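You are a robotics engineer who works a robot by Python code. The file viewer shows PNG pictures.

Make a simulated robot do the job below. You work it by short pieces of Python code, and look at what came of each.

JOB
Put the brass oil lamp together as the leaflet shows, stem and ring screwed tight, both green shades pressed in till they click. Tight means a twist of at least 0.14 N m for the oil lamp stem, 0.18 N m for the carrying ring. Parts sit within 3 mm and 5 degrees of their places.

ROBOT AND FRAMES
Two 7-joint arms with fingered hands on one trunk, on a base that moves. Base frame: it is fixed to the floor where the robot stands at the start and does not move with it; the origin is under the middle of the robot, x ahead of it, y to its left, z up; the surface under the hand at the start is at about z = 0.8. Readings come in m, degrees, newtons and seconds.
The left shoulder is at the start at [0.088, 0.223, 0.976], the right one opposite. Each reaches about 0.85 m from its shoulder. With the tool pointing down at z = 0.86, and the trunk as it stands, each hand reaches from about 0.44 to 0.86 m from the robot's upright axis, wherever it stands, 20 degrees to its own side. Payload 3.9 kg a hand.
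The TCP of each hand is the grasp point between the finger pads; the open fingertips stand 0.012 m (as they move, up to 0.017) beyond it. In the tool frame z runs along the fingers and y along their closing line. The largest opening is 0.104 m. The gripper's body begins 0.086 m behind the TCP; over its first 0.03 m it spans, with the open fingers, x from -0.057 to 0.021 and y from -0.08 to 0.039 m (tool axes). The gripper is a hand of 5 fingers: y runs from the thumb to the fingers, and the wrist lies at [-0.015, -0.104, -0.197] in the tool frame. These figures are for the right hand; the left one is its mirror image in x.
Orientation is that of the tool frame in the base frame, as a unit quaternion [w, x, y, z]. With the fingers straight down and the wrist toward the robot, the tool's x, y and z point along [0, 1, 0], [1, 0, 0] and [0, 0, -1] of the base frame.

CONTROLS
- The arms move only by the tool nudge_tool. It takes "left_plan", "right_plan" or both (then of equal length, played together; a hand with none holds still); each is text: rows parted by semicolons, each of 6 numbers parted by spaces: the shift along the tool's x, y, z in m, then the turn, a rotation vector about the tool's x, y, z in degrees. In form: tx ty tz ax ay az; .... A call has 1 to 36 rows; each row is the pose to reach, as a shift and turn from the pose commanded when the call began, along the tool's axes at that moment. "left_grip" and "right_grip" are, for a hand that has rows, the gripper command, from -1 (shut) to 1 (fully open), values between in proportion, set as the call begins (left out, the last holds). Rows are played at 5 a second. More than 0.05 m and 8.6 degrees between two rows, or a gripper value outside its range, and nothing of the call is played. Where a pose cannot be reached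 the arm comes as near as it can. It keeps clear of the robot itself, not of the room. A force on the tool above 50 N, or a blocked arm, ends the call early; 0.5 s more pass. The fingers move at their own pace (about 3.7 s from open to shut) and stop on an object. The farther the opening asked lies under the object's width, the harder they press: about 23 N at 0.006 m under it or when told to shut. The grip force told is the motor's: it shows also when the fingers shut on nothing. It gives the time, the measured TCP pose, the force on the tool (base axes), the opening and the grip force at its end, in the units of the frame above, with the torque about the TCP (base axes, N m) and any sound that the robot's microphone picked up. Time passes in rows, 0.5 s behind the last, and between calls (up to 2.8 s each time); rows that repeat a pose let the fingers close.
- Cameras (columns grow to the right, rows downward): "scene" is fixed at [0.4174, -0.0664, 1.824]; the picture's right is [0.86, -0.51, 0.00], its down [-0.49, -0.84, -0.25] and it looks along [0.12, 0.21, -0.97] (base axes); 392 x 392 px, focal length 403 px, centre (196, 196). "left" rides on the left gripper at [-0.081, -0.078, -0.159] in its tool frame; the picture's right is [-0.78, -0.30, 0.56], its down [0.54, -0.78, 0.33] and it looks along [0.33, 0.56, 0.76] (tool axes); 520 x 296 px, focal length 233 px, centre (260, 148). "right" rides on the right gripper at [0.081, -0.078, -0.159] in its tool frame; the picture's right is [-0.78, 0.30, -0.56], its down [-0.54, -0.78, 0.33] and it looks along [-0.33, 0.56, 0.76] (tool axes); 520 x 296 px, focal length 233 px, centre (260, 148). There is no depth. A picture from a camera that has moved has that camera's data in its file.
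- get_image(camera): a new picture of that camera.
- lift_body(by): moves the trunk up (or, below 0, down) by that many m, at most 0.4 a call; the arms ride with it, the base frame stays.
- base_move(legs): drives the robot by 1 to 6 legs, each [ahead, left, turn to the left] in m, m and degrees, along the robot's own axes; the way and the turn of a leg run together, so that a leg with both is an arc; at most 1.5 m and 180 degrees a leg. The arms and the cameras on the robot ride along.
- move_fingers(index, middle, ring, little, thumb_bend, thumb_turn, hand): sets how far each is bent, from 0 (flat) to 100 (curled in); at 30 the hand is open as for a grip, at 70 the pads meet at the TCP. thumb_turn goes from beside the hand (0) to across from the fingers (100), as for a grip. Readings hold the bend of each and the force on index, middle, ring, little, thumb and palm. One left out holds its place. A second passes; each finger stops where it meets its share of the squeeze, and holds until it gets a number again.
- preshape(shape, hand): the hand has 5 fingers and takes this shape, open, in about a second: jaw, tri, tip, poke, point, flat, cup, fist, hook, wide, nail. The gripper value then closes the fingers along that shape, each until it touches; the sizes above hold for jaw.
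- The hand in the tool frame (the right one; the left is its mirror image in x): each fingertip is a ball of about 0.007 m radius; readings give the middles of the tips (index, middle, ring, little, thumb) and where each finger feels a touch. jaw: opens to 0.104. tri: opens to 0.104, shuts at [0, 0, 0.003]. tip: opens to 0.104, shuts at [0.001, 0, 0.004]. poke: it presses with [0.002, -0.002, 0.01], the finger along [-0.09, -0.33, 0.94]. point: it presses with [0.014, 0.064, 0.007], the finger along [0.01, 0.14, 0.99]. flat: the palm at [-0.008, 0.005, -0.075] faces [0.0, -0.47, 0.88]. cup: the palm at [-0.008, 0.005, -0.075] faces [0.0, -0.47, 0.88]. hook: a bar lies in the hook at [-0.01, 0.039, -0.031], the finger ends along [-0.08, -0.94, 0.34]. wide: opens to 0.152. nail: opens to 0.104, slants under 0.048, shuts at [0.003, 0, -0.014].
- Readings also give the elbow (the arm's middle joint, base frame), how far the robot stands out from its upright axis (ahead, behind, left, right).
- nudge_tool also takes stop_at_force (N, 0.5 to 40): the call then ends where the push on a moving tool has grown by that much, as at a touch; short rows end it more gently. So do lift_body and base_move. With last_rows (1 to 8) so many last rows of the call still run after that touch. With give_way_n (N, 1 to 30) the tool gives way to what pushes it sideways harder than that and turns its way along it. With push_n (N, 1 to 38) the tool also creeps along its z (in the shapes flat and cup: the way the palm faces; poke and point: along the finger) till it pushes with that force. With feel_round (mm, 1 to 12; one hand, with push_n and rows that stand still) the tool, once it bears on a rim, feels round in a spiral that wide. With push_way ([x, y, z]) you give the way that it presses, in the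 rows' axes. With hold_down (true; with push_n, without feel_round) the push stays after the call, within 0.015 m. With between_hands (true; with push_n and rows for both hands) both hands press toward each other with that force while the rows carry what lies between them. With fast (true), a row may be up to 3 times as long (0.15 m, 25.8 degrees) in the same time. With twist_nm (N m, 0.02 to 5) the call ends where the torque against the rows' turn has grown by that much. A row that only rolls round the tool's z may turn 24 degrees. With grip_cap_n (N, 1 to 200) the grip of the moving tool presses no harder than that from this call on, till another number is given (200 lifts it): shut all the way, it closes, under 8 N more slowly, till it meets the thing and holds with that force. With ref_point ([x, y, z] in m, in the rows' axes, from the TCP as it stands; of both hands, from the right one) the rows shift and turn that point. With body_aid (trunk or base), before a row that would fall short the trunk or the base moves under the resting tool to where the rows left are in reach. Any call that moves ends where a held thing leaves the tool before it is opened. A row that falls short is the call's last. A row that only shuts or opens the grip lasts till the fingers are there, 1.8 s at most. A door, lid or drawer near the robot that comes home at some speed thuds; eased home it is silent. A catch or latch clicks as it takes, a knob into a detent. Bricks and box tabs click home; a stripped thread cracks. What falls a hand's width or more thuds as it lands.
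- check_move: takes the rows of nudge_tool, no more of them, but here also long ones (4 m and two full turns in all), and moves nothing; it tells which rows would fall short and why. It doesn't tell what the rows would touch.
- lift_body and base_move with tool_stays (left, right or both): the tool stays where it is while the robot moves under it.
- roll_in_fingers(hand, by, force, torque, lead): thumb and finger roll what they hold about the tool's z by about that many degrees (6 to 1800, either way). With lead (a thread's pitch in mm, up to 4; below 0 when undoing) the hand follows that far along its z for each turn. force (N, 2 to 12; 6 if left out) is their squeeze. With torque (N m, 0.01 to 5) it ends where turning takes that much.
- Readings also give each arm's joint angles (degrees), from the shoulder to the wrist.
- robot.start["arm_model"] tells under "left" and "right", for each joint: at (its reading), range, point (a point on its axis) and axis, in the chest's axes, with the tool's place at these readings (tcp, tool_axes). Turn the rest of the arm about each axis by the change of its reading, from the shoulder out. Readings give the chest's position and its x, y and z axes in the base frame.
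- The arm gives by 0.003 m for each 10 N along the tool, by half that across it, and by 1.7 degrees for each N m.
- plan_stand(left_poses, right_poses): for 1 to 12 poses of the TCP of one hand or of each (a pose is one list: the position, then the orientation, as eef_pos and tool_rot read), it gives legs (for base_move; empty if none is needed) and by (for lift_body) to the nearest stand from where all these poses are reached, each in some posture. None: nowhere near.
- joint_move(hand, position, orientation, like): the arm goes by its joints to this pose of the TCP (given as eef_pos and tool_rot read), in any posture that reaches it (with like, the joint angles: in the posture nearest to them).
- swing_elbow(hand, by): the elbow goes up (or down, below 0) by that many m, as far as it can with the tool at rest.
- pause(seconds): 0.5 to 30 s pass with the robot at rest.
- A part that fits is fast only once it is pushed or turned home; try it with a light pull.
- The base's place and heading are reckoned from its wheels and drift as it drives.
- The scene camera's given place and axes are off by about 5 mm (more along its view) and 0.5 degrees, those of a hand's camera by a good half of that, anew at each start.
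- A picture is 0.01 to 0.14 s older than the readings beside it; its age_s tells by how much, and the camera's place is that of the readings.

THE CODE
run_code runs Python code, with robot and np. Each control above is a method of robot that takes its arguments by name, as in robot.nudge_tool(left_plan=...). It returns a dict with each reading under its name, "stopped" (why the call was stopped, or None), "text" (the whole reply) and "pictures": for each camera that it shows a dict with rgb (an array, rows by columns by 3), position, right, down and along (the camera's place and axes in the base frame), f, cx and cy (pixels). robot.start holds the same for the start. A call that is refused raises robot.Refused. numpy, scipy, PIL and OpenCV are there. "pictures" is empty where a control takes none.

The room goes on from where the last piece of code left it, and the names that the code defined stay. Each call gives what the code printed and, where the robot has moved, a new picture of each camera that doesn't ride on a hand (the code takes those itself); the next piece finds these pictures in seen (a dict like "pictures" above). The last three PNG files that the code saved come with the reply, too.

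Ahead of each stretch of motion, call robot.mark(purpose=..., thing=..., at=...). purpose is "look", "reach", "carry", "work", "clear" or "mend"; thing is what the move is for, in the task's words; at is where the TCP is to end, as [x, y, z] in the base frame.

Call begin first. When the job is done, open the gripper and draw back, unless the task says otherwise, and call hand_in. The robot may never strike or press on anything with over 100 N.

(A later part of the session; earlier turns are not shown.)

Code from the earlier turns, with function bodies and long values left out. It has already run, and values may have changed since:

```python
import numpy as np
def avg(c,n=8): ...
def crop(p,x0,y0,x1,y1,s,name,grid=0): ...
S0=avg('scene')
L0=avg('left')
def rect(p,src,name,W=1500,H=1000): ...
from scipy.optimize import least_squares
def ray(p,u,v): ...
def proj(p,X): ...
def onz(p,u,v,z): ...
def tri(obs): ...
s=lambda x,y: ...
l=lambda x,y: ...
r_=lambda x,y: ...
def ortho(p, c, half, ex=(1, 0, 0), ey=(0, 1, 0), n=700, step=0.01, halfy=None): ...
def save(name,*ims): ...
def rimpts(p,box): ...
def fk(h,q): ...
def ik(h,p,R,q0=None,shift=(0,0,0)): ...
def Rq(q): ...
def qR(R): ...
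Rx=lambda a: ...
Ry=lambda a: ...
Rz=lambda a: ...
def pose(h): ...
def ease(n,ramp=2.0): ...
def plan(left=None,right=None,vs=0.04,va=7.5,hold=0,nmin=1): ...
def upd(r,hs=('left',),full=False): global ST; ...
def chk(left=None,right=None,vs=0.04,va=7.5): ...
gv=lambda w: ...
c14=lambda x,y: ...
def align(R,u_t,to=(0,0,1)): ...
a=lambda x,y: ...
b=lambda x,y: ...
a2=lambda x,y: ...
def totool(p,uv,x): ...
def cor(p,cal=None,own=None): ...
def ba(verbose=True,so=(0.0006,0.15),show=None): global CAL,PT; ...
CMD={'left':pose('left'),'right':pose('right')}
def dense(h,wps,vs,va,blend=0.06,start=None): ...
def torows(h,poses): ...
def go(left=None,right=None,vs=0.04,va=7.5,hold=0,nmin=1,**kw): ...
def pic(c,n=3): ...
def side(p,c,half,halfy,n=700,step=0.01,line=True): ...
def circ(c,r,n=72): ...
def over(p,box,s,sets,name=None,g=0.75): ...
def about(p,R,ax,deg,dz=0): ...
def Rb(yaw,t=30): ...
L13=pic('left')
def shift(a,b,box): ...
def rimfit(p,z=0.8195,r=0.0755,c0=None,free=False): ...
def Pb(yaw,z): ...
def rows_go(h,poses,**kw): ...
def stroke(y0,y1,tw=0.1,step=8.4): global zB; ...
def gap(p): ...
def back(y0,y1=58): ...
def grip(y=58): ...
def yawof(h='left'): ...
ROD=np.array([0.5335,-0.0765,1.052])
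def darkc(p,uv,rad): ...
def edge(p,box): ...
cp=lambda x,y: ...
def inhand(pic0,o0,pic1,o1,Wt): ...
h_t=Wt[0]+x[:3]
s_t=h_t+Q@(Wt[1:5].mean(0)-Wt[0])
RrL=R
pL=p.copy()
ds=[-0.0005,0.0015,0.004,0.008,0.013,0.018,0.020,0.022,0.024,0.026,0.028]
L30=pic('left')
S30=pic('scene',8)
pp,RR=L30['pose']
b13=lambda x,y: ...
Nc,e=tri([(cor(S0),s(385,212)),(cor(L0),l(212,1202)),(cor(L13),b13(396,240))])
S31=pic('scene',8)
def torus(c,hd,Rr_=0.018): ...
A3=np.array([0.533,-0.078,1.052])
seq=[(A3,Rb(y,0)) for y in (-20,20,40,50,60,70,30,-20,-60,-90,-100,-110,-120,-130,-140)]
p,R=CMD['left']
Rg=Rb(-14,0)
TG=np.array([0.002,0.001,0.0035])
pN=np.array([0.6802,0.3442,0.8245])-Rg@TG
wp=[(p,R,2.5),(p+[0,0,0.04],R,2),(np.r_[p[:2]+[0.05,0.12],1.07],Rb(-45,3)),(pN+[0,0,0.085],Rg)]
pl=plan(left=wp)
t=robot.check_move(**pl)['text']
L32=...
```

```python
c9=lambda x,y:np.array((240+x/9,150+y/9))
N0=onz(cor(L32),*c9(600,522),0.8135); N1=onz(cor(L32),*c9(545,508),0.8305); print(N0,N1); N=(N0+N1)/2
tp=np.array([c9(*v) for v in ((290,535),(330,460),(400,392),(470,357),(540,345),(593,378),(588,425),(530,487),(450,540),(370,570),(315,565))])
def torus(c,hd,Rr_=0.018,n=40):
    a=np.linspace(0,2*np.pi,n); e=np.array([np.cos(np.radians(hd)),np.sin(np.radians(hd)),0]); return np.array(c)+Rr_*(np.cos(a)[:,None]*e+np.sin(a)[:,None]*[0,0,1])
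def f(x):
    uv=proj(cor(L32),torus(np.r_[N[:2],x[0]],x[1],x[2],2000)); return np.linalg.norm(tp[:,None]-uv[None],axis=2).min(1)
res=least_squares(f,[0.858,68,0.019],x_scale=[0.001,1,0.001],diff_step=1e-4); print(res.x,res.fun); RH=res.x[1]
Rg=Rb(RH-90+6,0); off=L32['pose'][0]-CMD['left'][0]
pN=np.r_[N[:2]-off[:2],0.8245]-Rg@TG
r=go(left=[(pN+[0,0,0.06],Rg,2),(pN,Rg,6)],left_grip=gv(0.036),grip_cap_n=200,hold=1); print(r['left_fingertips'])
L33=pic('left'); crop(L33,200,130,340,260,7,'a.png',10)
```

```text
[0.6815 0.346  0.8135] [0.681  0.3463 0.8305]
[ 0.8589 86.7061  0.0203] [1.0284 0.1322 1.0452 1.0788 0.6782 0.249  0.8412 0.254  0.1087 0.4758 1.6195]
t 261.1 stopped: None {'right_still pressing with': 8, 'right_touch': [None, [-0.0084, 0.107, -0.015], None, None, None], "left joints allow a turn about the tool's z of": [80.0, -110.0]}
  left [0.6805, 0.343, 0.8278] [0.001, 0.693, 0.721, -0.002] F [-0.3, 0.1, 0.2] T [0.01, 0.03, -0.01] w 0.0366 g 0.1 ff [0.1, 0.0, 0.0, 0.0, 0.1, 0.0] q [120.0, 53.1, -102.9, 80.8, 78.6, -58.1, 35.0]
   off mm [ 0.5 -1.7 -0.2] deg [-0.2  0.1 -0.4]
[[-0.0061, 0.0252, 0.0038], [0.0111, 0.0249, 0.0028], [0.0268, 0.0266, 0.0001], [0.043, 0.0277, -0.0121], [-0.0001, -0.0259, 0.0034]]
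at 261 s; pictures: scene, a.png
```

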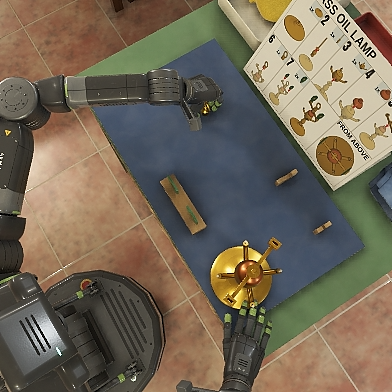

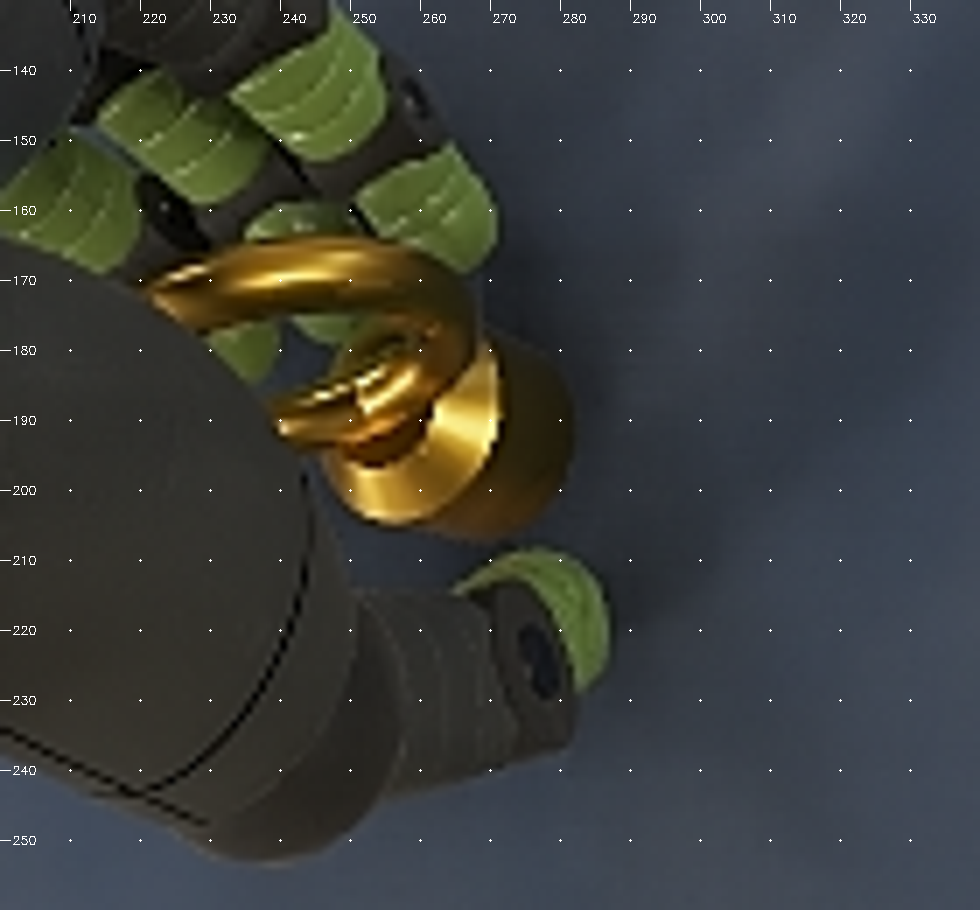

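```python
c7=lambda x,y:np.array((200+x/7,130+y/7))
tp2=np.array([c7(*v) for v in ((175,297),(235,272),(310,262),(390,277),(443,320),(440,368),(400,398),(340,416),(290,420))])
N2=onz(cor(L33),*c7(410,423),0.8305); print(N2,onz(cor(L33),*c7(490,442),0.8135),L33['pose'][0])
def f(x):
    o=[]
    for pc,t,n_ in ((L32,tp,N),(L33,tp2,N2)):
        uv=proj(cor(pc),torus(np.r_[n_[:2],x[0]],x[1],x[2],2000)); o.append(np.linalg.norm(t[:,None]-uv[None],axis=2).min(1))
    return np.concatenate(o)
res=least_squares(f,[0.858,80,0.019],x_scale=[0.001,1,0.001],diff_step=1e-4); print(res.x,np.abs(res.fun).max()); RH=res.x[1]; TZ,TR=res.x[0],res.x[2]
r=go(left=[(pN,Rg)],left_grip=-1,grip_cap_n=18,hold=4); print(r['left_fingertips'])
L34=pic('left')
if min(r['left_finger forces'][:2])>1.0:
    robot.mark(purpose='carry',thing='carrying ring',at=[0.533,-0.078,1.07])
    r=go(left=[(pN+[0,0,0.012],Rg)],vs=0.006,hold=1)
L35=pic('left')
def ringsets(pc,pc0=L33):
    P0,R0_=pc0['pose'];P1,R1_=pc['pose']; T=lambda X:(X-P0)@R0_@R1_.T+P1
    return [T(circ(np.r_[N2[:2],0.8135],0.0125)),T(circ(N2,0.0125)),T(torus(np.r_[N2[:2],TZ],RH,TR))]
save('a.png',*[over(pc,(210,150,290,230),8,ringsets(pc)) for pc in (L33,L34,L35)])
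```

```text
[0.6816 0.3483 0.8305] [0.6821 0.3472 0.8135] [0.6798 0.3444 0.8289]
[ 0.8598 86.6064  0.0208] 2.2797631573076846
t 263.2 stopped: None {'left_mean force': [0.14, -0.15, -0.04], 'left_touch': [[-0.0047, 0.0112, 0.0038], [0.0092, 0.0147, 0.0038], None, None, [0.001, -0.0111, 0.0019]], 'right_mean force': [-0.14, -2.81, 7.95], 'right_still pressing with': 8, 'right_touch': [None, [-0.0105, 0.1069, -0.0146], None, None, None], "left joints allow a turn about the tool's z of": [80.0, -110.0]}
  left [0.6807, 0.3433, 0.8281] [0.001, 0.692, 0.722, -0.001] F [0.0, 0.4, -0.1] T [0.01, -0.02, 0.02] w 0.0186 g 12.9 ff [5.8, 4.7, 0.0, 0.0, 9.8, 0.0] q [120.0, 53.1, -102.9, 80.7, 78.5, -58.1, 35.1]
   off mm [ 0.7 -1.4  0.1] deg [-0.2 -0.  -0.3]
[[-0.0074, 0.0147, 0.0042], [0.0108, 0.0184, 0.0036], [0.0268, 0.0105, 0.0003], [0.0415, 0.0129, -0.0121], [-0.001, -0.0157, 0.0014]]
t 264.8 stopped: None {'left_touch': [[-0.0025, 0.0103, 0.0042], [0.0094, 0.0136, 0.0034], None, None, [0.0016, -0.0117, 0.0038]], 'right_still pressing with': 8, 'right_touch': [None, [-0.0104, 0.1073, -0.0156], None, None, None], "left joints allow a turn about the tool's z of": [80.0, -110.0]}
  left [0.6811, 0.3442, 0.8396] [0.001, 0.692, 0.722, -0.002] F [0.3, -0.6, -0.9] T [0.02, 0.0, 0.0] w 0.0168 g 18.0 ff [9.6, 7.5, 0.1, 0.0, 13.3, 0.1] q [120.9, 52.9, -102.1, 80.4, 79.2, -59.5, 34.3]
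   off mm [ 1.1 -0.5 -0.4] deg [-0.2  0.1 -0.3]
at 265 s; pictures: scene, a.png
```

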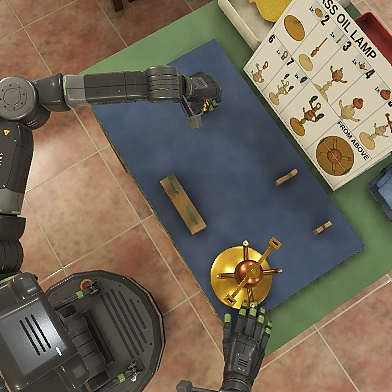

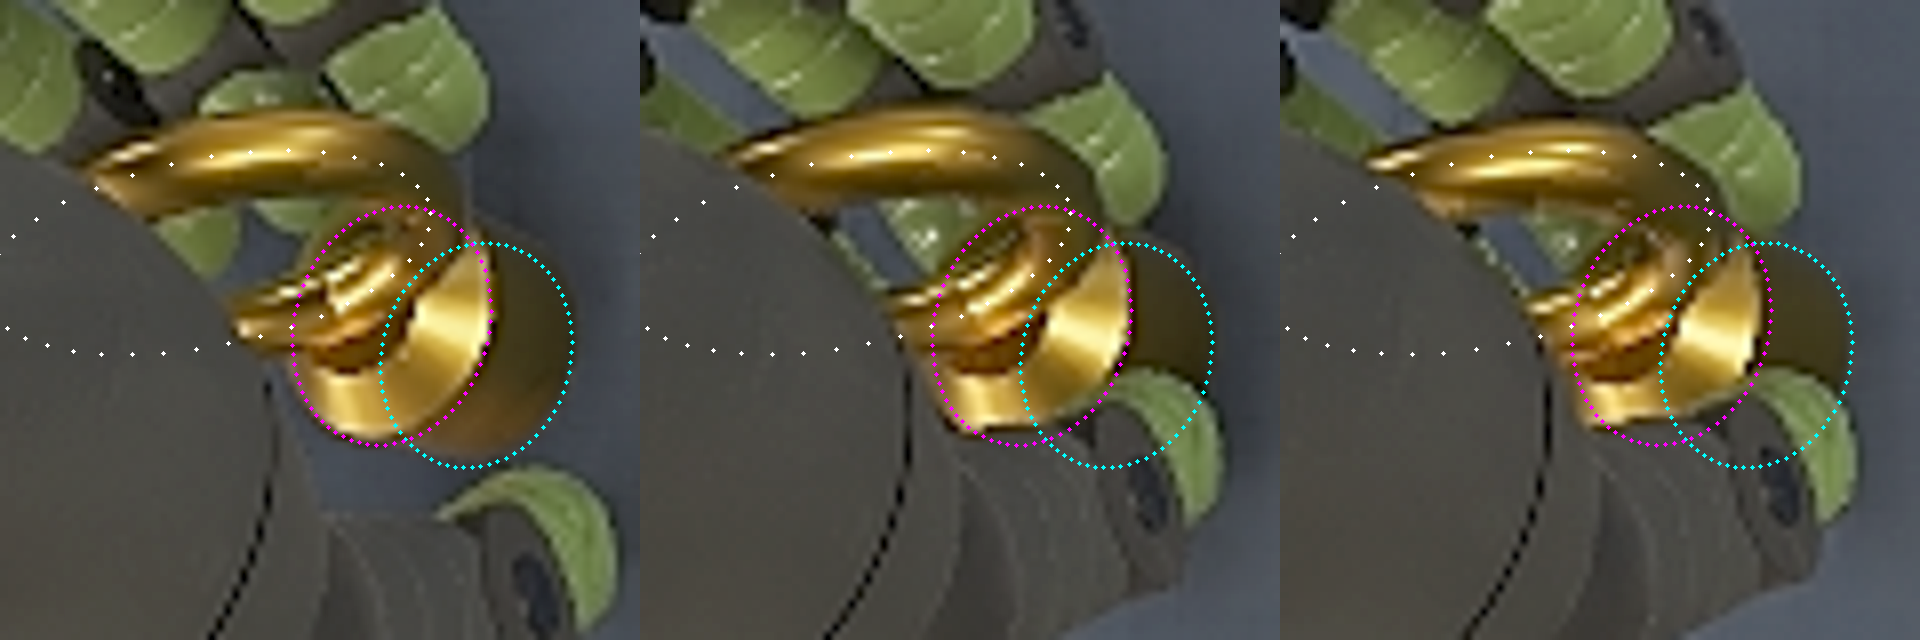

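```python
P0,R0_=L33['pose']; b_t=R0_.T@(np.r_[0.6819,0.3478,0.8135]-P0)+[0.0005,0,0]; u_t=R0_.T@[0,0,1.]+[0.02,-0.012,0]; u_t/=np.linalg.norm(u_t); print(b_t,u_t)
RnL=align(Rb(-55,0),u_t)
pI=np.array([0.5346,-0.0782,1.056])-RnL@b_t
r=go(left=[(np.r_[pN[:2]-[0.01,0.02],0.95],Rg),(pI+[0.03,0.09,0.02],RnL),(pI+[0,0,0.008],RnL),(pI,RnL,1)],vs=0.04,hold=2)
L36=pic('left')
p,R=L36['pose']; B=p+R@b_t; print('left',B,rimfit(L36,c0=ROD[:2]))
over(L36,(210,140,400,260),8,[circ(np.r_[B[:2],1.037],0.013),circ(B,0.0125),circ(B+0.017*R@u_t,0.0125),circ(np.r_[B[:2],0.982],0.025),[np.r_[B[:2]-0.071*np.array([np.cos(np.radians(19.4)),np.sin(np.radians(19.4))]),1.0322]]],'b.png')
```

```text
[0.0039 0.0023 0.0154] [ 0.0171 -0.0121 -0.9998]
t 269.6 stopped: None {'left_mean force': [0.03, 0.05, -1.1], 'left_touch': [[-0.0032, 0.0102, 0.0038], [0.0089, 0.0134, 0.0037], None, None, [0.0015, -0.0103, 0.0031]], 'right_mean force': [-0.3, -2.31, 7.8], 'right_still pressing with': 8, 'right_touch': [None, [-0.01, 0.1068, -0.0152], None, None, None], "left joints allow a turn about the tool's z of": [60.0, -100.0]}
  left [0.528, -0.0784, 1.0729] [-0.006, 0.954, 0.298, 0.003] F [0.0, -0.1, -1.7] T [0.0, 0.0, 0.0] w 0.0163 g 17.5 ff [9.6, 8.1, 0.1, 0.1, 13.7, 0.1] q [139.0, 11.4, -83.5, 72.3, 110.3, -75.3, 12.2]
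   off mm [-2.   0.4  1.6] deg [-0.4  0.3 -0.3]
left [ 0.5334 -0.0776  1.0592] (array([ 0.5328, -0.0774,  0.0768]), 67, np.float64(0.0008485684997446412))
at 270 s; pictures: scene, b.png
```

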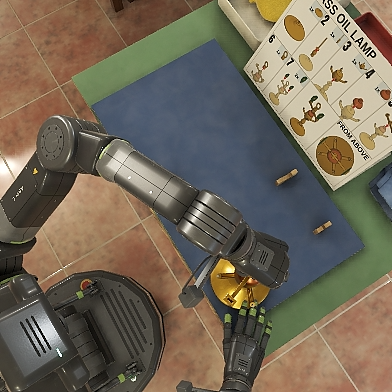

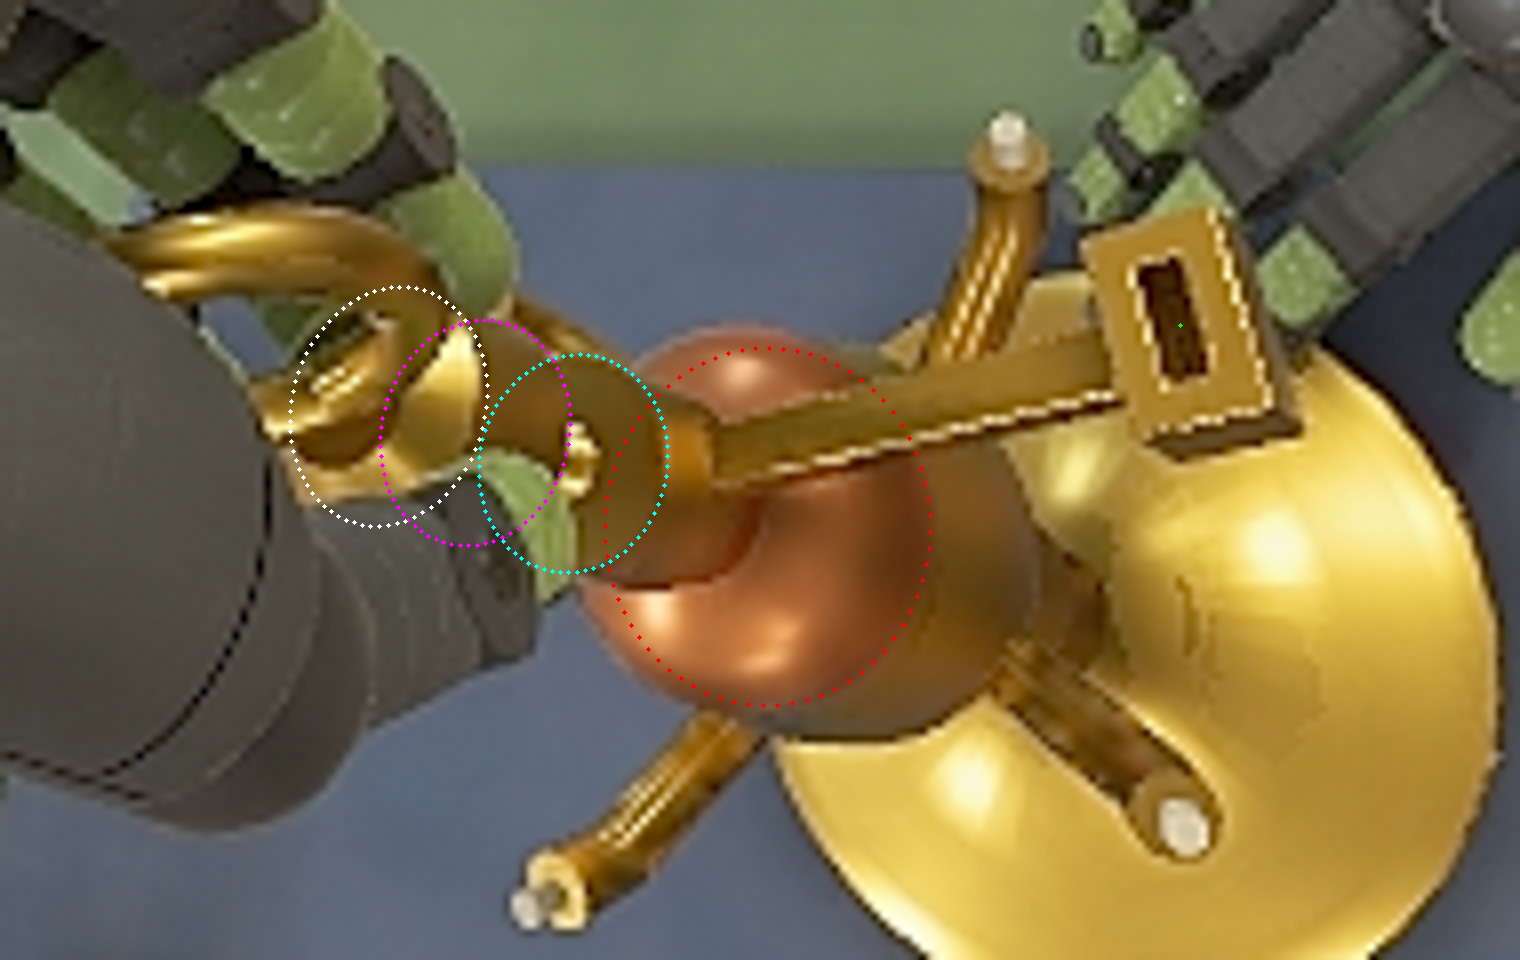

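```python
p,R=CMD['left']; p=p+[0.0002,-0.0005,0]; pL=p.copy()
robot.mark(purpose='carry',thing='carrying ring',at=(p-[0,0,0.017]).tolist())
ds=[0.003,0.005,0.007,0.009,0.012,0.015,0.017,0.019,0.021,0.023]
r=rows_go('left',[(p-[0,0,d],R) for d in ds],stop_at_force=4)
L37=pic('left'); p,R=L37['pose']; B=p+R@b_t; print('left',B,rimfit(L37,c0=ROD[:2]))
EB=np.array([np.cos(np.radians(19.4)),np.sin(np.radians(19.4))])
over(L37,(210,130,400,260),8,[circ(np.r_[B[:2],1.037],0.013),circ(B,0.0125),circ(B+0.017*R@u_t,0.0125),circ(np.r_[B[:2],0.982],0.025),[np.r_[B[:2]-0.071*EB,1.0322]]],'b.png')
```

```text
t 271.4 stopped: stopped in row 6 (left hand): the force on the tool changed by as much as was asked; the commanded pose now lies on the row's line, as far along as the tool got {'left_touch': [[-0.0031, 0.0102, 0.0045], [0.0088, 0.0142, 0.0037], None, None, [0.0022, -0.0109, 0.0032]], 'right_still pressing with': 8, 'right_touch': [None, [-0.0083, 0.1074, -0.0154], None, None, None], "left joints allow a turn about the tool's z of": [70.0, -100.0], 'stopped in row 6 (left hand)': "the force on the tool changed by as much as was asked; the commanded pose now lies on the row's line, as far along as the tool got"}
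  left [0.5298, -0.0775, 1.0662] [-0.006, 0.954, 0.298, 0.003] F [0.5, -0.7, 0.0] T [0.0, 0.02, -0.02] w 0.0167 g 18.4 ff [9.7, 8.9, 0.0, 0.0, 14.4, 0.1] q [138.2, 11.7, -83.5, 73.2, 109.5, -74.7, 12.7]
   off mm [-0.4  1.8 17.9] yaw -55.3
left [ 0.534  -0.0784  1.0507] (array([ 0.5324, -0.0772,  0.0767]), 67, np.float64(0.0009126081814929455))
at 271 s; pictures: scene, b.png
```

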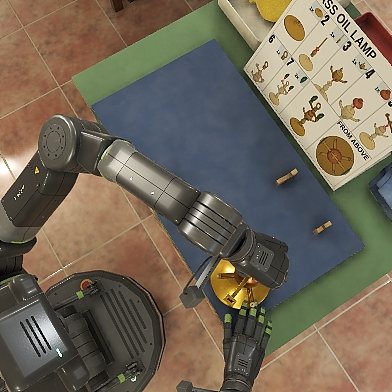

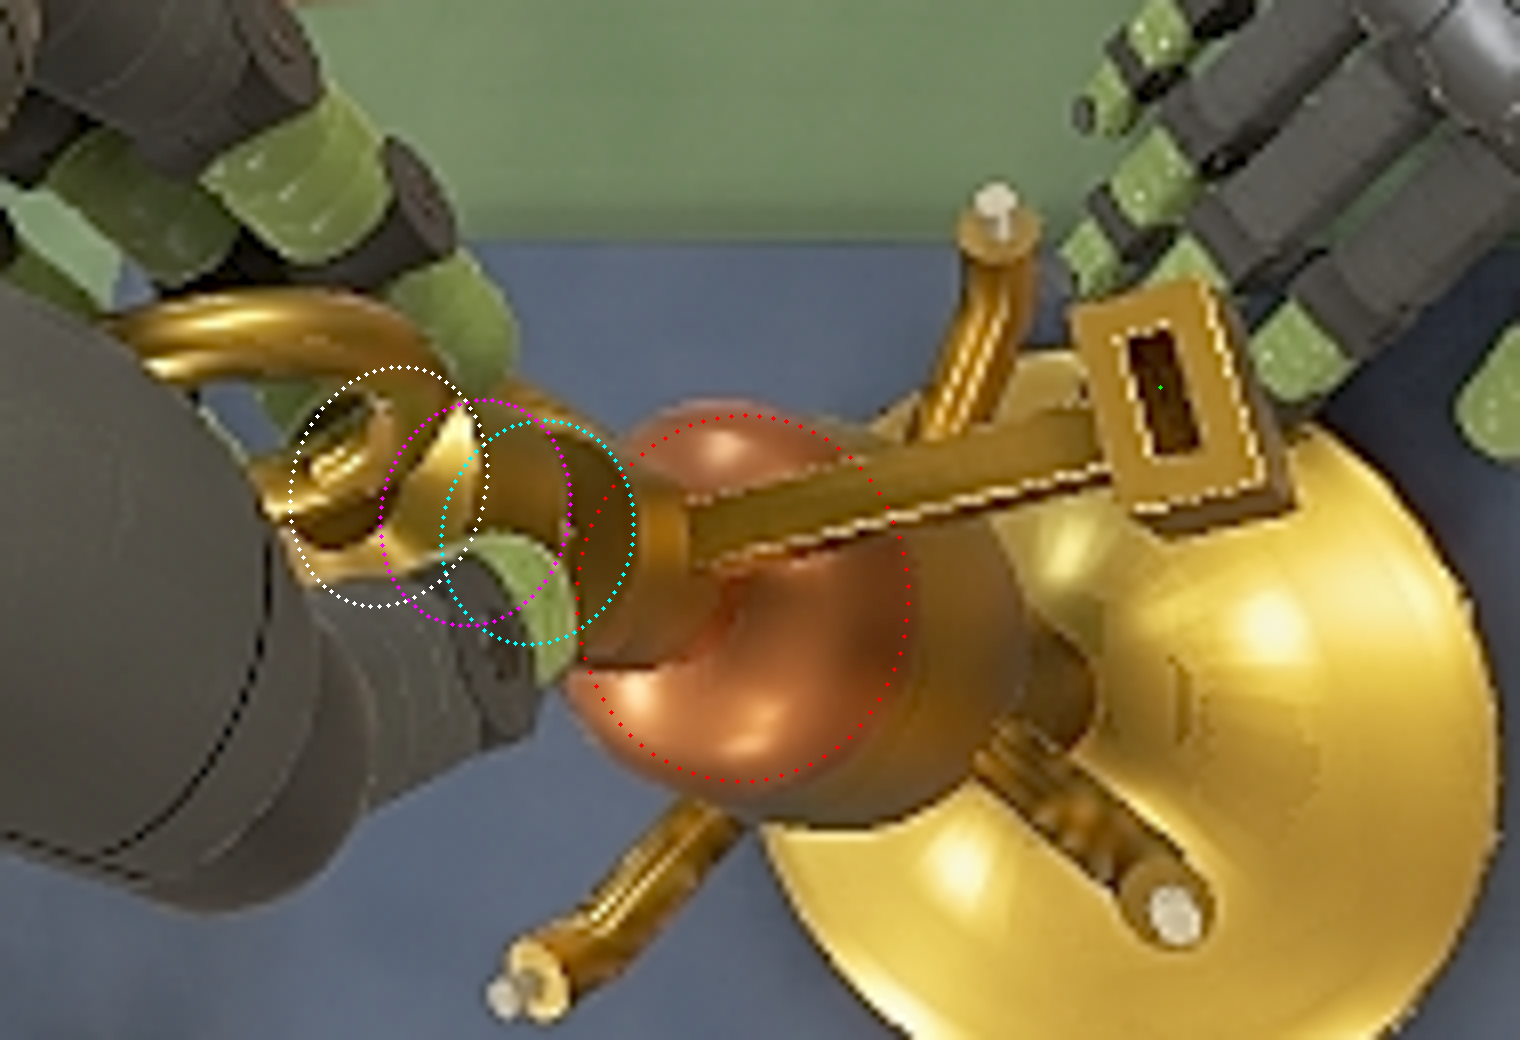

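```python
p=pL-[0,0,0.0068]; R=RnL; CMD['left']=(p,R)
p=p+[-0.0013,0.0007,0]; pL=p.copy()
ds=[-0.0005,0.001,0.003,0.006,0.008,0.010,0.012,0.014,0.016]
r=rows_go('left',[(p-[0,0,d],R) for d in ds],stop_at_force=4.5)
L37=pic('left'); p,R=L37['pose']; B=p+R@b_t; print('left',B,rimfit(L37,c0=ROD[:2]))
over(L37,(210,130,400,260),8,[circ(np.r_[B[:2],1.037],0.013),circ(B,0.0125),circ(B+0.017*R@u_t,0.0125),circ(np.r_[B[:2],0.982],0.025),[np.r_[B[:2]-0.071*EB,1.0322]]],'b.png')
```

```text
t 273.8 stopped: stopped in row 9 (left hand): the force on the tool changed by as much as was asked; the commanded pose now lies on the row's line, as far along as the tool got {'left_touch': [[-0.0042, 0.0101, 0.0036], [0.0093, 0.0127, 0.0023], None, None, [0.0025, -0.0126, 0.0037]], 'right_still pressing with': 8, 'right_touch': [None, [-0.009, 0.107, -0.0147], None, None, None], "left joints allow a turn about the tool's z of": [70.0, -100.0], 'stopped in row 9 (left hand)': "the force on the tool changed by as much as was asked; the commanded pose now lies on the row's line, as far along as the tool got"}
  left [0.528, -0.0771, 1.0544] [-0.004, 0.954, 0.299, 0.006] F [-1.5, -0.8, 0.3] T [-0.05, 0.01, -0.02] w 0.0162 g 18.2 ff [8.2, 8.1, 0.1, 0.0, 14.6, 0.1] q [137.2, 12.7, -83.6, 75.8, 108.3, -73.5, 14.0]
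   off mm [-0.9  1.5  5.9] yaw -55.2
left [ 0.5327 -0.0775  1.0394] (array([ 0.5316, -0.0772,  0.0765]), 68, np.float64(0.000892980485317489))
at 274 s; pictures: scene, b.png
```

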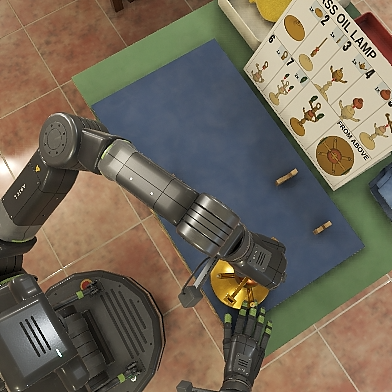

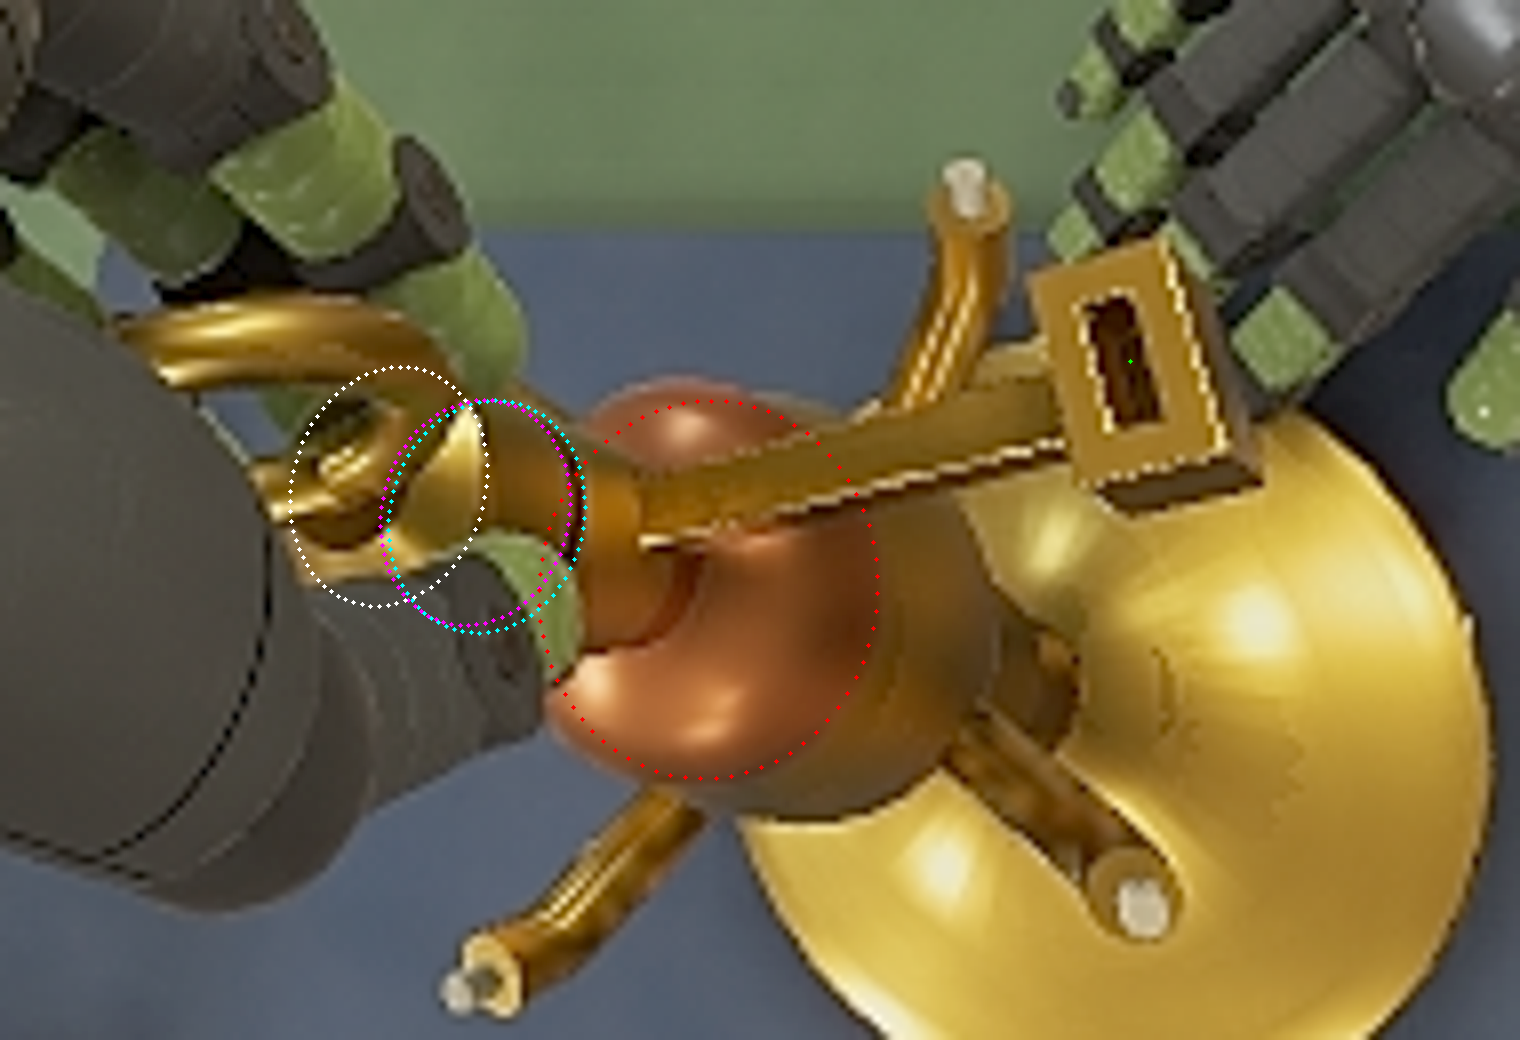

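```python
p=pL-[0,0,0.0118]; R=RnL; CMD['left']=(p,R)
n_t=b_t+0.012*u_t; A_=p+R@n_t-[0.0006,0.0003,0]; print(A_,n_t)
NXY={48:A_[:2]+[0.0012,0.001],-55:A_[:2].copy(),-128:A_[:2]+[-0.0005,0.001]}
def axy(y): ks=sorted(NXY); return np.array([np.interp(y,ks,[NXY[k][i] for k in ks]) for i in (0,1)])
zN=A_[2]
ys=np.linspace(-55,-128,10)[1:]
robot.mark(purpose='work',thing='carrying ring',at=p.tolist())
r=rows_go('left',[(np.r_[axy(y),zN-0.0008]-Rz(y+55)@R@n_t,Rz(y+55)@R) for y in ys],twist_nm=0.12,stop_at_force=9)
L38=pic('left'); S38=pic('scene',6); p,R=L38['pose']; B=p+R@b_t; print('left',B,rimfit(L38,c0=ROD[:2]),r['right_contact_force'])
crop(L38,200,100,400,296,6,'a.png',10)
```

```text
[ 0.5329 -0.0783  1.0494] [0.0041 0.0022 0.0034]
t 276.1 stopped: None {'left_touch': [[-0.0045, 0.0105, 0.004], [0.0092, 0.0135, 0.0037], None, None, [0.0004, -0.012, 0.0037]], 'right_still pressing with': 8, 'right_touch': [None, [-0.0095, 0.1066, -0.0151], None, None, None], "left joints allow a turn about the tool's z of": [0.0, -170.0]}
  left [0.5285, -0.072, 1.0552] [0.001, 0.945, -0.328, 0.009] F [0.5, 1.9, 3.6] T [0.04, 0.0, 0.02] w 0.0161 g 18.2 ff [8.3, 7.8, 0.0, 0.0, 15.2, 0.0] q [130.7, -8.7, -73.2, 25.8, 129.8, -110.8, -73.6]
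   off mm [-1.9  1.1  3.3] yaw -128.3
left [ 0.5324 -0.0747  1.0403] (array([ 0.5295, -0.0802,  0.0682]), 8, np.float64(0.0002180476545106109)) [-0.6, -3.5, 7.2]
at 276 s; pictures: scene, a.png
```

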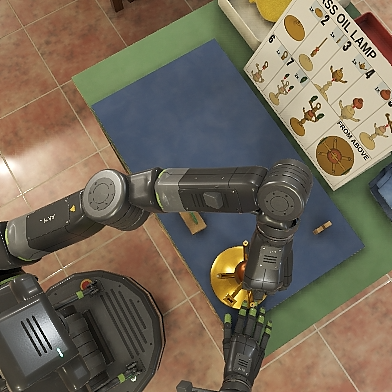

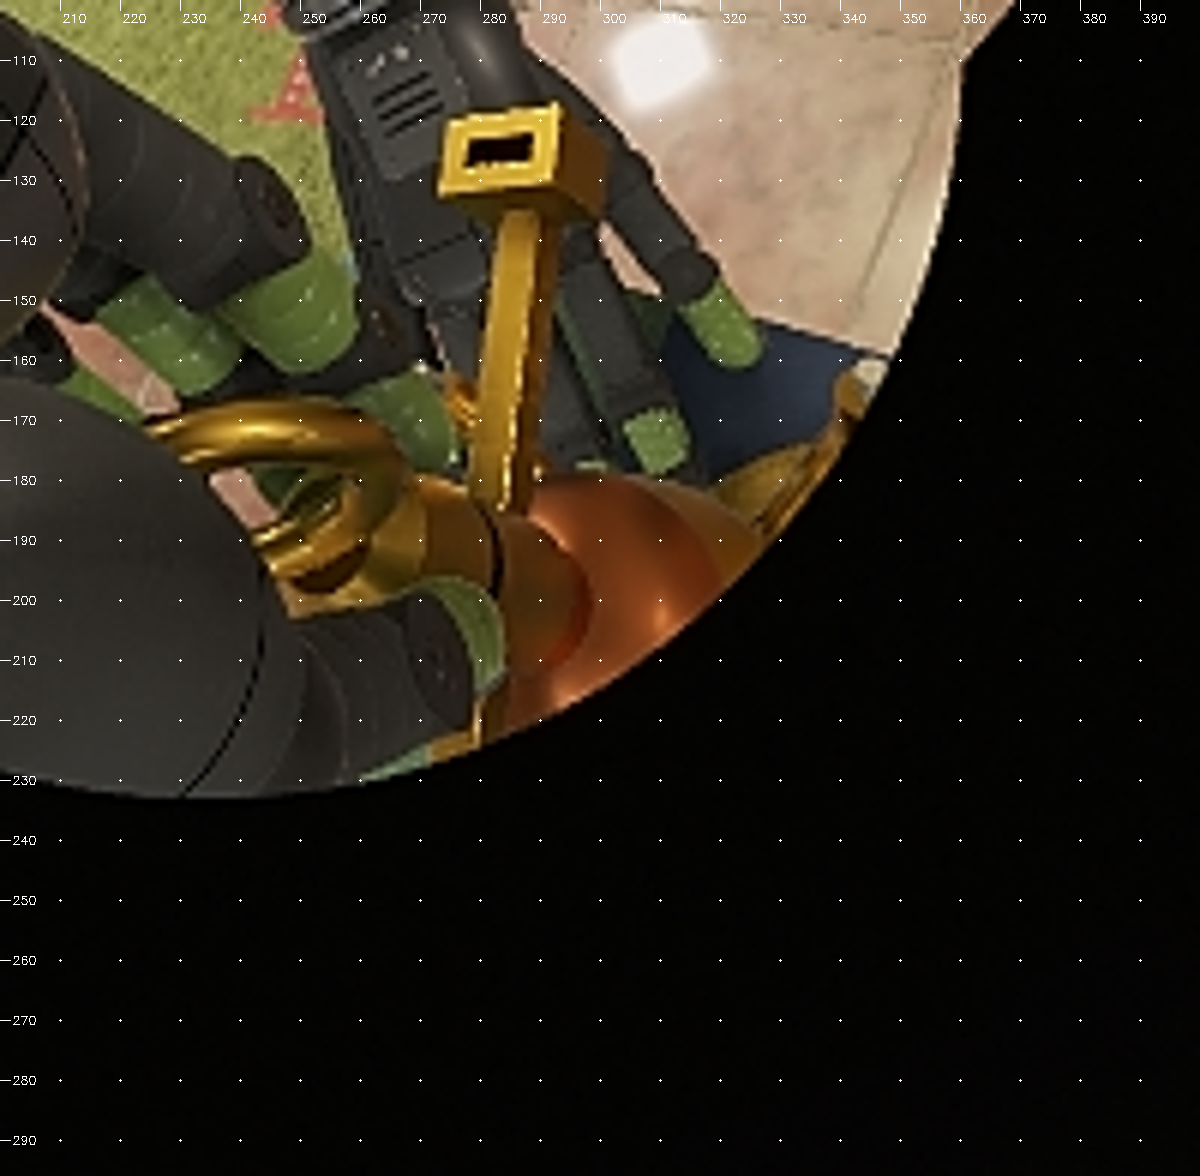

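```python
TN=np.array([0.003,0.0012,0.0035]); NXY[-128]=NXY[-128]+[0,0.001]
def Pn(y,z): return (np.r_[axy(y),z]-Rb(y,0)@TN,Rb(y,0))
def nback(y0,y1=50):
    n=int(np.ceil((y1-y0)/21))+1; ys=y0+(y1-y0)*ease(n,1.2)
    return rows_go('left',[Pn(y0,zN+0.001)]*3+[Pn(y,zN+0.001) for y in ys],left_grip=gv(0.044),fast=True)
def ngrip(y=50): return rows_go('left',[Pn(y,zN)]*4,left_grip=-1,grip_cap_n=200)
def nstroke(y0,y1,tw=0.12,step=14):
    n=int(np.ceil((y0-y1)/step)); ys=np.linspace(y0,y1,n+1)[1:]
    ps=[Pn(y,zN-0.0003-0.00125*(y0-y)/360) for y in ys]
    try: return rows_go('left',ps,twist_nm=tw,stop_at_force=9)
    except robot.Refused as e:
        print('refused',e); return nstroke(y0,y1,tw,8.4)
zN-=0.0003
robot.mark(purpose='work',thing='carrying ring',at=Pn(50,zN)[0].tolist())
r=nback(-128)
L39=pic('left'); p,R=L39['pose']; B=p+R@TN; print('left',B,rimfit(L39,c0=ROD[:2]))
over(L39,(200,100,400,296),6,[circ(np.r_[B[:2],1.037],0.013),circ(np.r_[B[:2],1.057],0.0125)],'a.png')
```

```text
t 279.3 stopped: None {'right_still pressing with': 8, 'right_touch': [None, [-0.0105, 0.1074, -0.0148], None, None, None], "left joints allow a turn about the tool's z of": [170.0, 0.0]}
  left [0.5345, -0.0806, 1.0558] [0.002, 0.344, 0.939, -0.004] F [0.5, 1.4, -0.4] T [-0.03, 0.0, -0.02] w 0.0444 g 0.1 ff [0.1, 0.0, 0.0, 0.0, 0.0, 0.1] q [148.7, -15.4, -100.8, 49.6, 99.4, -113.0, 104.5]
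   off mm [-1.1 -0.5  2.2] yaw 49.8
left [ 0.5314 -0.0773  1.052 ] (array([ 0.5332, -0.0762,  0.0758]), 67, np.float64(0.0004136356088222965))
at 279 s; pictures: scene, a.png
```

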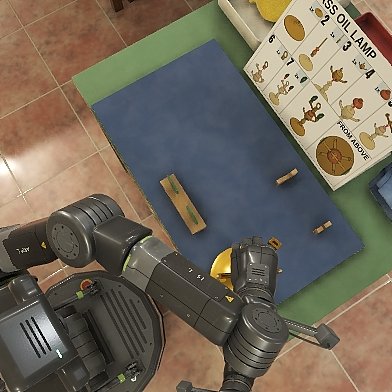

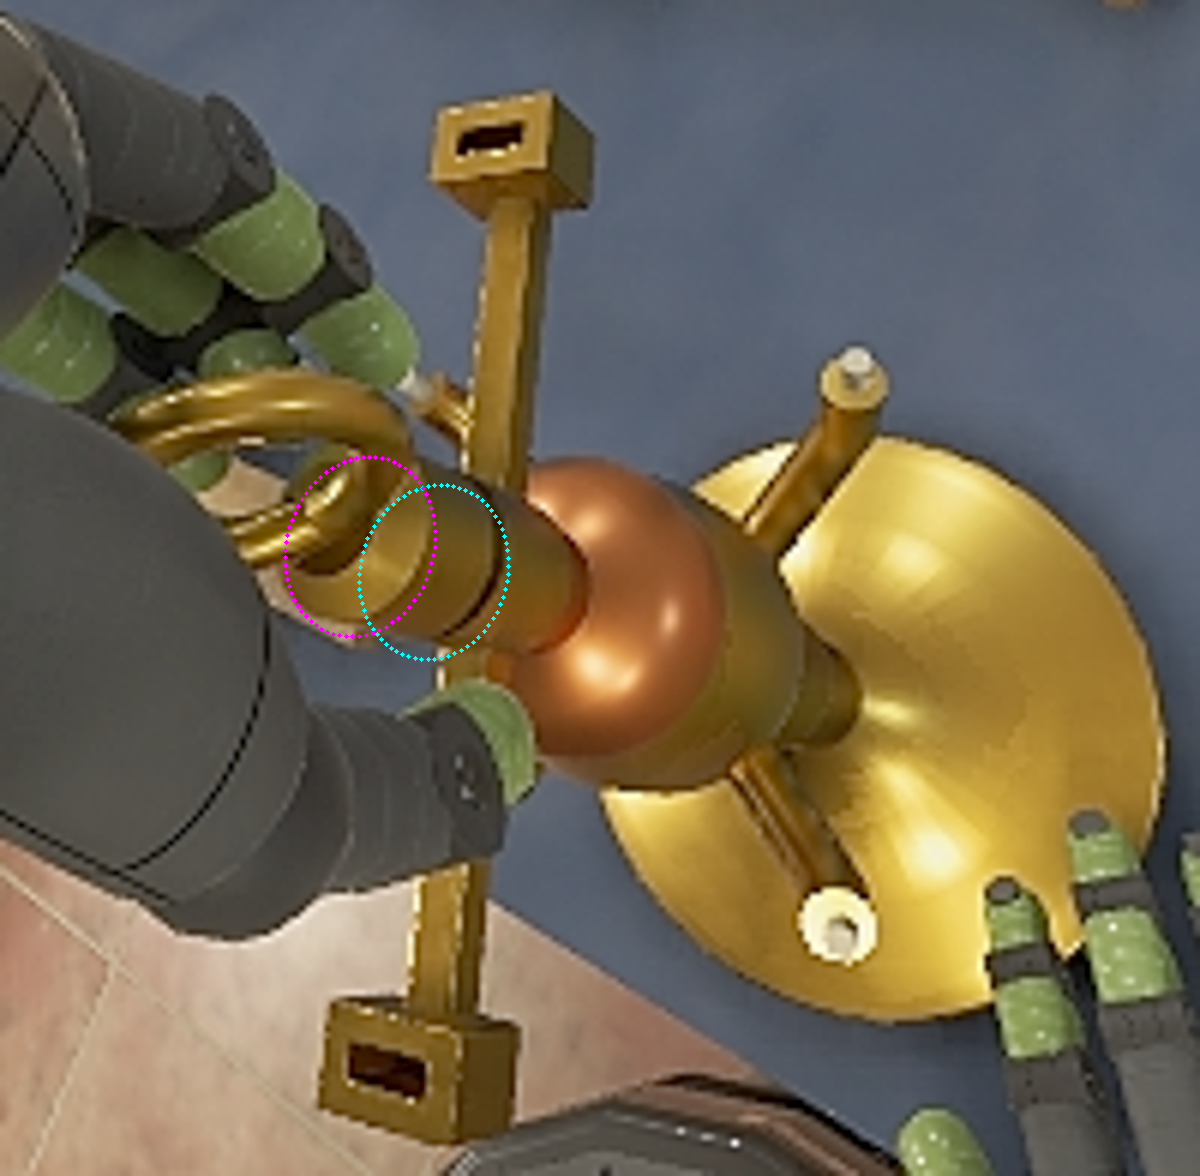

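```python
NXY[48]=NXY[48]+[0.0006,0.0017]
turned=73; ims=[]
for i in range(3):
    if i: 
        r=nback(-120)
        if r['stopped']: break
    r=ngrip()
    if not(sum(r['left_finger forces'][:2])>3.0 and np.linalg.norm(r['left_contact_force'])<6): print('grip?'); break
    r=nstroke(50,-120); turned+=50-yawof(); zN-=0.0006
    L40=pic('left'); ims.append(over(L40,(215,110,335,235),5,[]))
    if r['stopped']: break
print(turned); save('a.png',*ims)
```

```text
t 280.7 stopped: None {'left_mean force': [0.14, 0.1, 0.36], 'left_touch': [[-0.003, 0.0126, 0.0048], [0.0079, 0.0127, 0.0036], None, None, [0.0015, -0.0122, 0.0038]], 'right_mean force': [-0.33, -2.61, 8.1], 'right_still pressing with': 8, 'right_touch': [None, [-0.0085, 0.1058, -0.0145], None, None, None], "left joints allow a turn about the tool's z of": [170.0, 0.0]}
  left [0.5351, -0.0784, 1.0543] [0.002, 0.346, 0.938, -0.003] F [0.0, 0.7, 0.1] T [0.01, -0.03, 0.02] w 0.0194 g 17.2 ff [1.0, 0.4, 0.0, 0.0, 1.4, 0.0] q [148.6, -15.1, -100.8, 50.1, 99.3, -112.9, 104.4]
   off mm [-1.1  0.   1.7] yaw 49.5
grip?
73
Traceback (most recent call last):
  File "code69", line 13, in <module>
    print(turned); save('a.png',*ims)
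                   ~~~~^^^^^^^^^^^^^^
  File "code6", line 20, in save
    def save(name,*ims): Image.fromarray(np.concatenate(ims,1)).save(name)
                                         ~~~~~~~~~~~~~~^^^^^^^
ValueError: need at least one array to concatenate
at 281 s; pictures: scene
```

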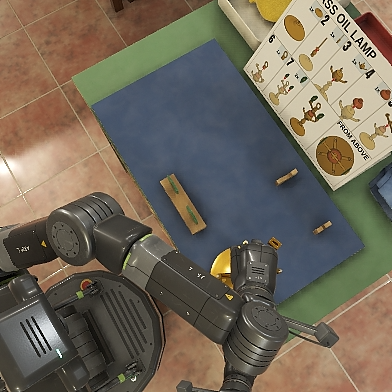

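```python
def ngrip(y=50): return rows_go('left',[Pn(y,zN)]*5,left_grip=-1,grip_cap_n=200)
def touching(r): t=r.get('left_touch') or [None]*5; return t[0] is not None and t[1] is not None and t[4] is not None and np.linalg.norm(r['left_contact_force'])<6
ims=[]
for i in range(3):
    if i: 
        r=nback(-120)
        if r['stopped']: break
        r=ngrip()
        if not touching(r): print('grip?'); break
    r=nstroke(50,-120); turned+=50-yawof(); zN-=0.0008
    L40=pic('left'); ims.append(over(L40,(215,110,335,235),5,[]))
    if r['stopped']: break
print(turned); save('a.png',*ims)
```

```text
t 283.8 stopped: None {'left_touch': [[-0.0049, 0.0097, 0.0049], [0.0089, 0.0116, 0.0042], None, None, [-0.0002, -0.0122, 0.0022]], 'right_still pressing with': 8, 'right_touch': [None, [-0.0097, 0.1071, -0.0147], None, None, None], "left joints allow a turn about the tool's z of": [10.0, -170.0]}
  left [0.5287, -0.0741, 1.0539] [0.005, 0.965, -0.261, -0.001] F [1.6, 2.3, 0.7] T [0.01, -0.03, 0.03] w 0.0141 g 23.5 ff [11.0, 7.5, 0.0, 0.1, 20.4, 0.0] q [127.2, -4.5, -67.8, 35.2, 124.5, -105.4, -62.4]
   off mm [-1.8 -0.1  2.2] yaw -120.3
t 287.0 stopped: None {'right_still pressing with': 8, 'right_touch': [None, [-0.009, 0.1072, -0.0153], None, None, None], "left joints allow a turn about the tool's z of": [170.0, 0.0]}
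  left [0.5345, -0.0771, 1.0554] [0.002, 0.343, 0.939, -0.002] F [-0.2, -0.2, -0.1] T [-0.01, -0.02, -0.01] w 0.0425 g 0.1 ff [0.1, 0.0, 0.0, 0.1, 0.0, 0.0] q [147.8, -14.9, -99.2, 50.3, 97.6, -113.9, 104.9]
   off mm [-1.7  1.3  2.6] yaw 49.9
t 288.4 stopped: None {'left_mean force': [0.7, 0.42, 0.41], 'left_touch': [[-0.0046, 0.0114, 0.004], [0.0102, 0.0118, 0.0047], None, None, [0.0013, -0.0122, 0.003]], 'right_mean force': [-0.7, -2.08, 7.97], 'right_still pressing with': 8, 'right_touch': [None, [-0.0094, 0.1069, -0.0151], None, None, None], "left joints allow a turn about the tool's z of": [170.0, 0.0]}
  left [0.5353, -0.077, 1.0547] [0.002, 0.345, 0.939, -0.002] F [1.9, 0.4, 0.1] T [0.06, -0.05, -0.02] w 0.017 g 16.0 ff [8.7, 7.4, 0.0, 0.1, 14.5, 0.0] q [147.6, -14.9, -99.2, 50.3, 97.5, -113.7, 104.8]
   off mm [-0.9  1.4  2.9] yaw 49.7
t 291.6 stopped: None {'left_touch': [[-0.0019, 0.0093, 0.0037], [0.0102, 0.0112, 0.0039], None, None, [0.0011, -0.0116, 0.0027]], 'right_still pressing with': 8, 'right_touch': [None, [-0.0102, 0.1063, -0.0153], None, None, None], "left joints allow a turn about the tool's z of": [10.0, -170.0]}
  left [0.5275, -0.0726, 1.053] [0.006, 0.965, -0.263, -0.002] F [-0.8, 2.1, 0.9] T [-0.04, 0.01, 0.0] w 0.013 g 22.8 ff [14.0, 10.5, 0.1, 0.1, 20.6, 0.0] q [127.2, -4.8, -66.1, 34.7, 123.2, -106.3, -62.2]
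   off mm [-3.   1.4  2.1] yaw -120.5
t 294.7 stopped: None {'right_still pressing with': 8, 'right_touch': [None, [-0.0081, 0.1076, -0.0152], None, None, None], "left joints allow a turn about the tool's z of": [170.0, 0.0]}
  left [0.5353, -0.0778, 1.0548] [0.004, 0.343, 0.939, 0.0] F [-0.6, -0.1, 0.5] T [-0.02, 0.0, 0.04] w 0.0453 g 0.0 ff [0.0, 0.0, 0.0, 0.0, 0.0, 0.1] q [147.4, -15.0, -99.2, 50.2, 97.2, -113.9, 105.1]
   off mm [-0.9  0.6  2.8] yaw 49.9
t 296.2 stopped: None {'left_mean force': [-0.1, 0.23, 0.37], 'left_touch': [[-0.0034, 0.0115, 0.0041], None, None, None, [0.0011, -0.0116, 0.0035]], 'right_mean force': [0.07, -2.25, 7.83], 'right_still pressing with': 8, 'right_touch': [None, [-0.0101, 0.1066, -0.0151], None, None, None], "left joints allow a turn about the tool's z of": [170.0, 0.0]}
  left [0.5364, -0.0783, 1.0543] [0.003, 0.344, 0.939, 0.0] F [0.0, 0.0, 1.4] T [0.01, 0.01, 0.01] w 0.02 g 11.5 ff [1.1, 0.2, 0.0, 0.0, 0.9, 0.0] q [147.3, -15.0, -99.1, 50.4, 97.2, -113.8, 105.0]
   off mm [0.2 0.1 3.3] yaw 49.8
grip?
413.75903456739655
at 296 s; pictures: scene, a.png
```

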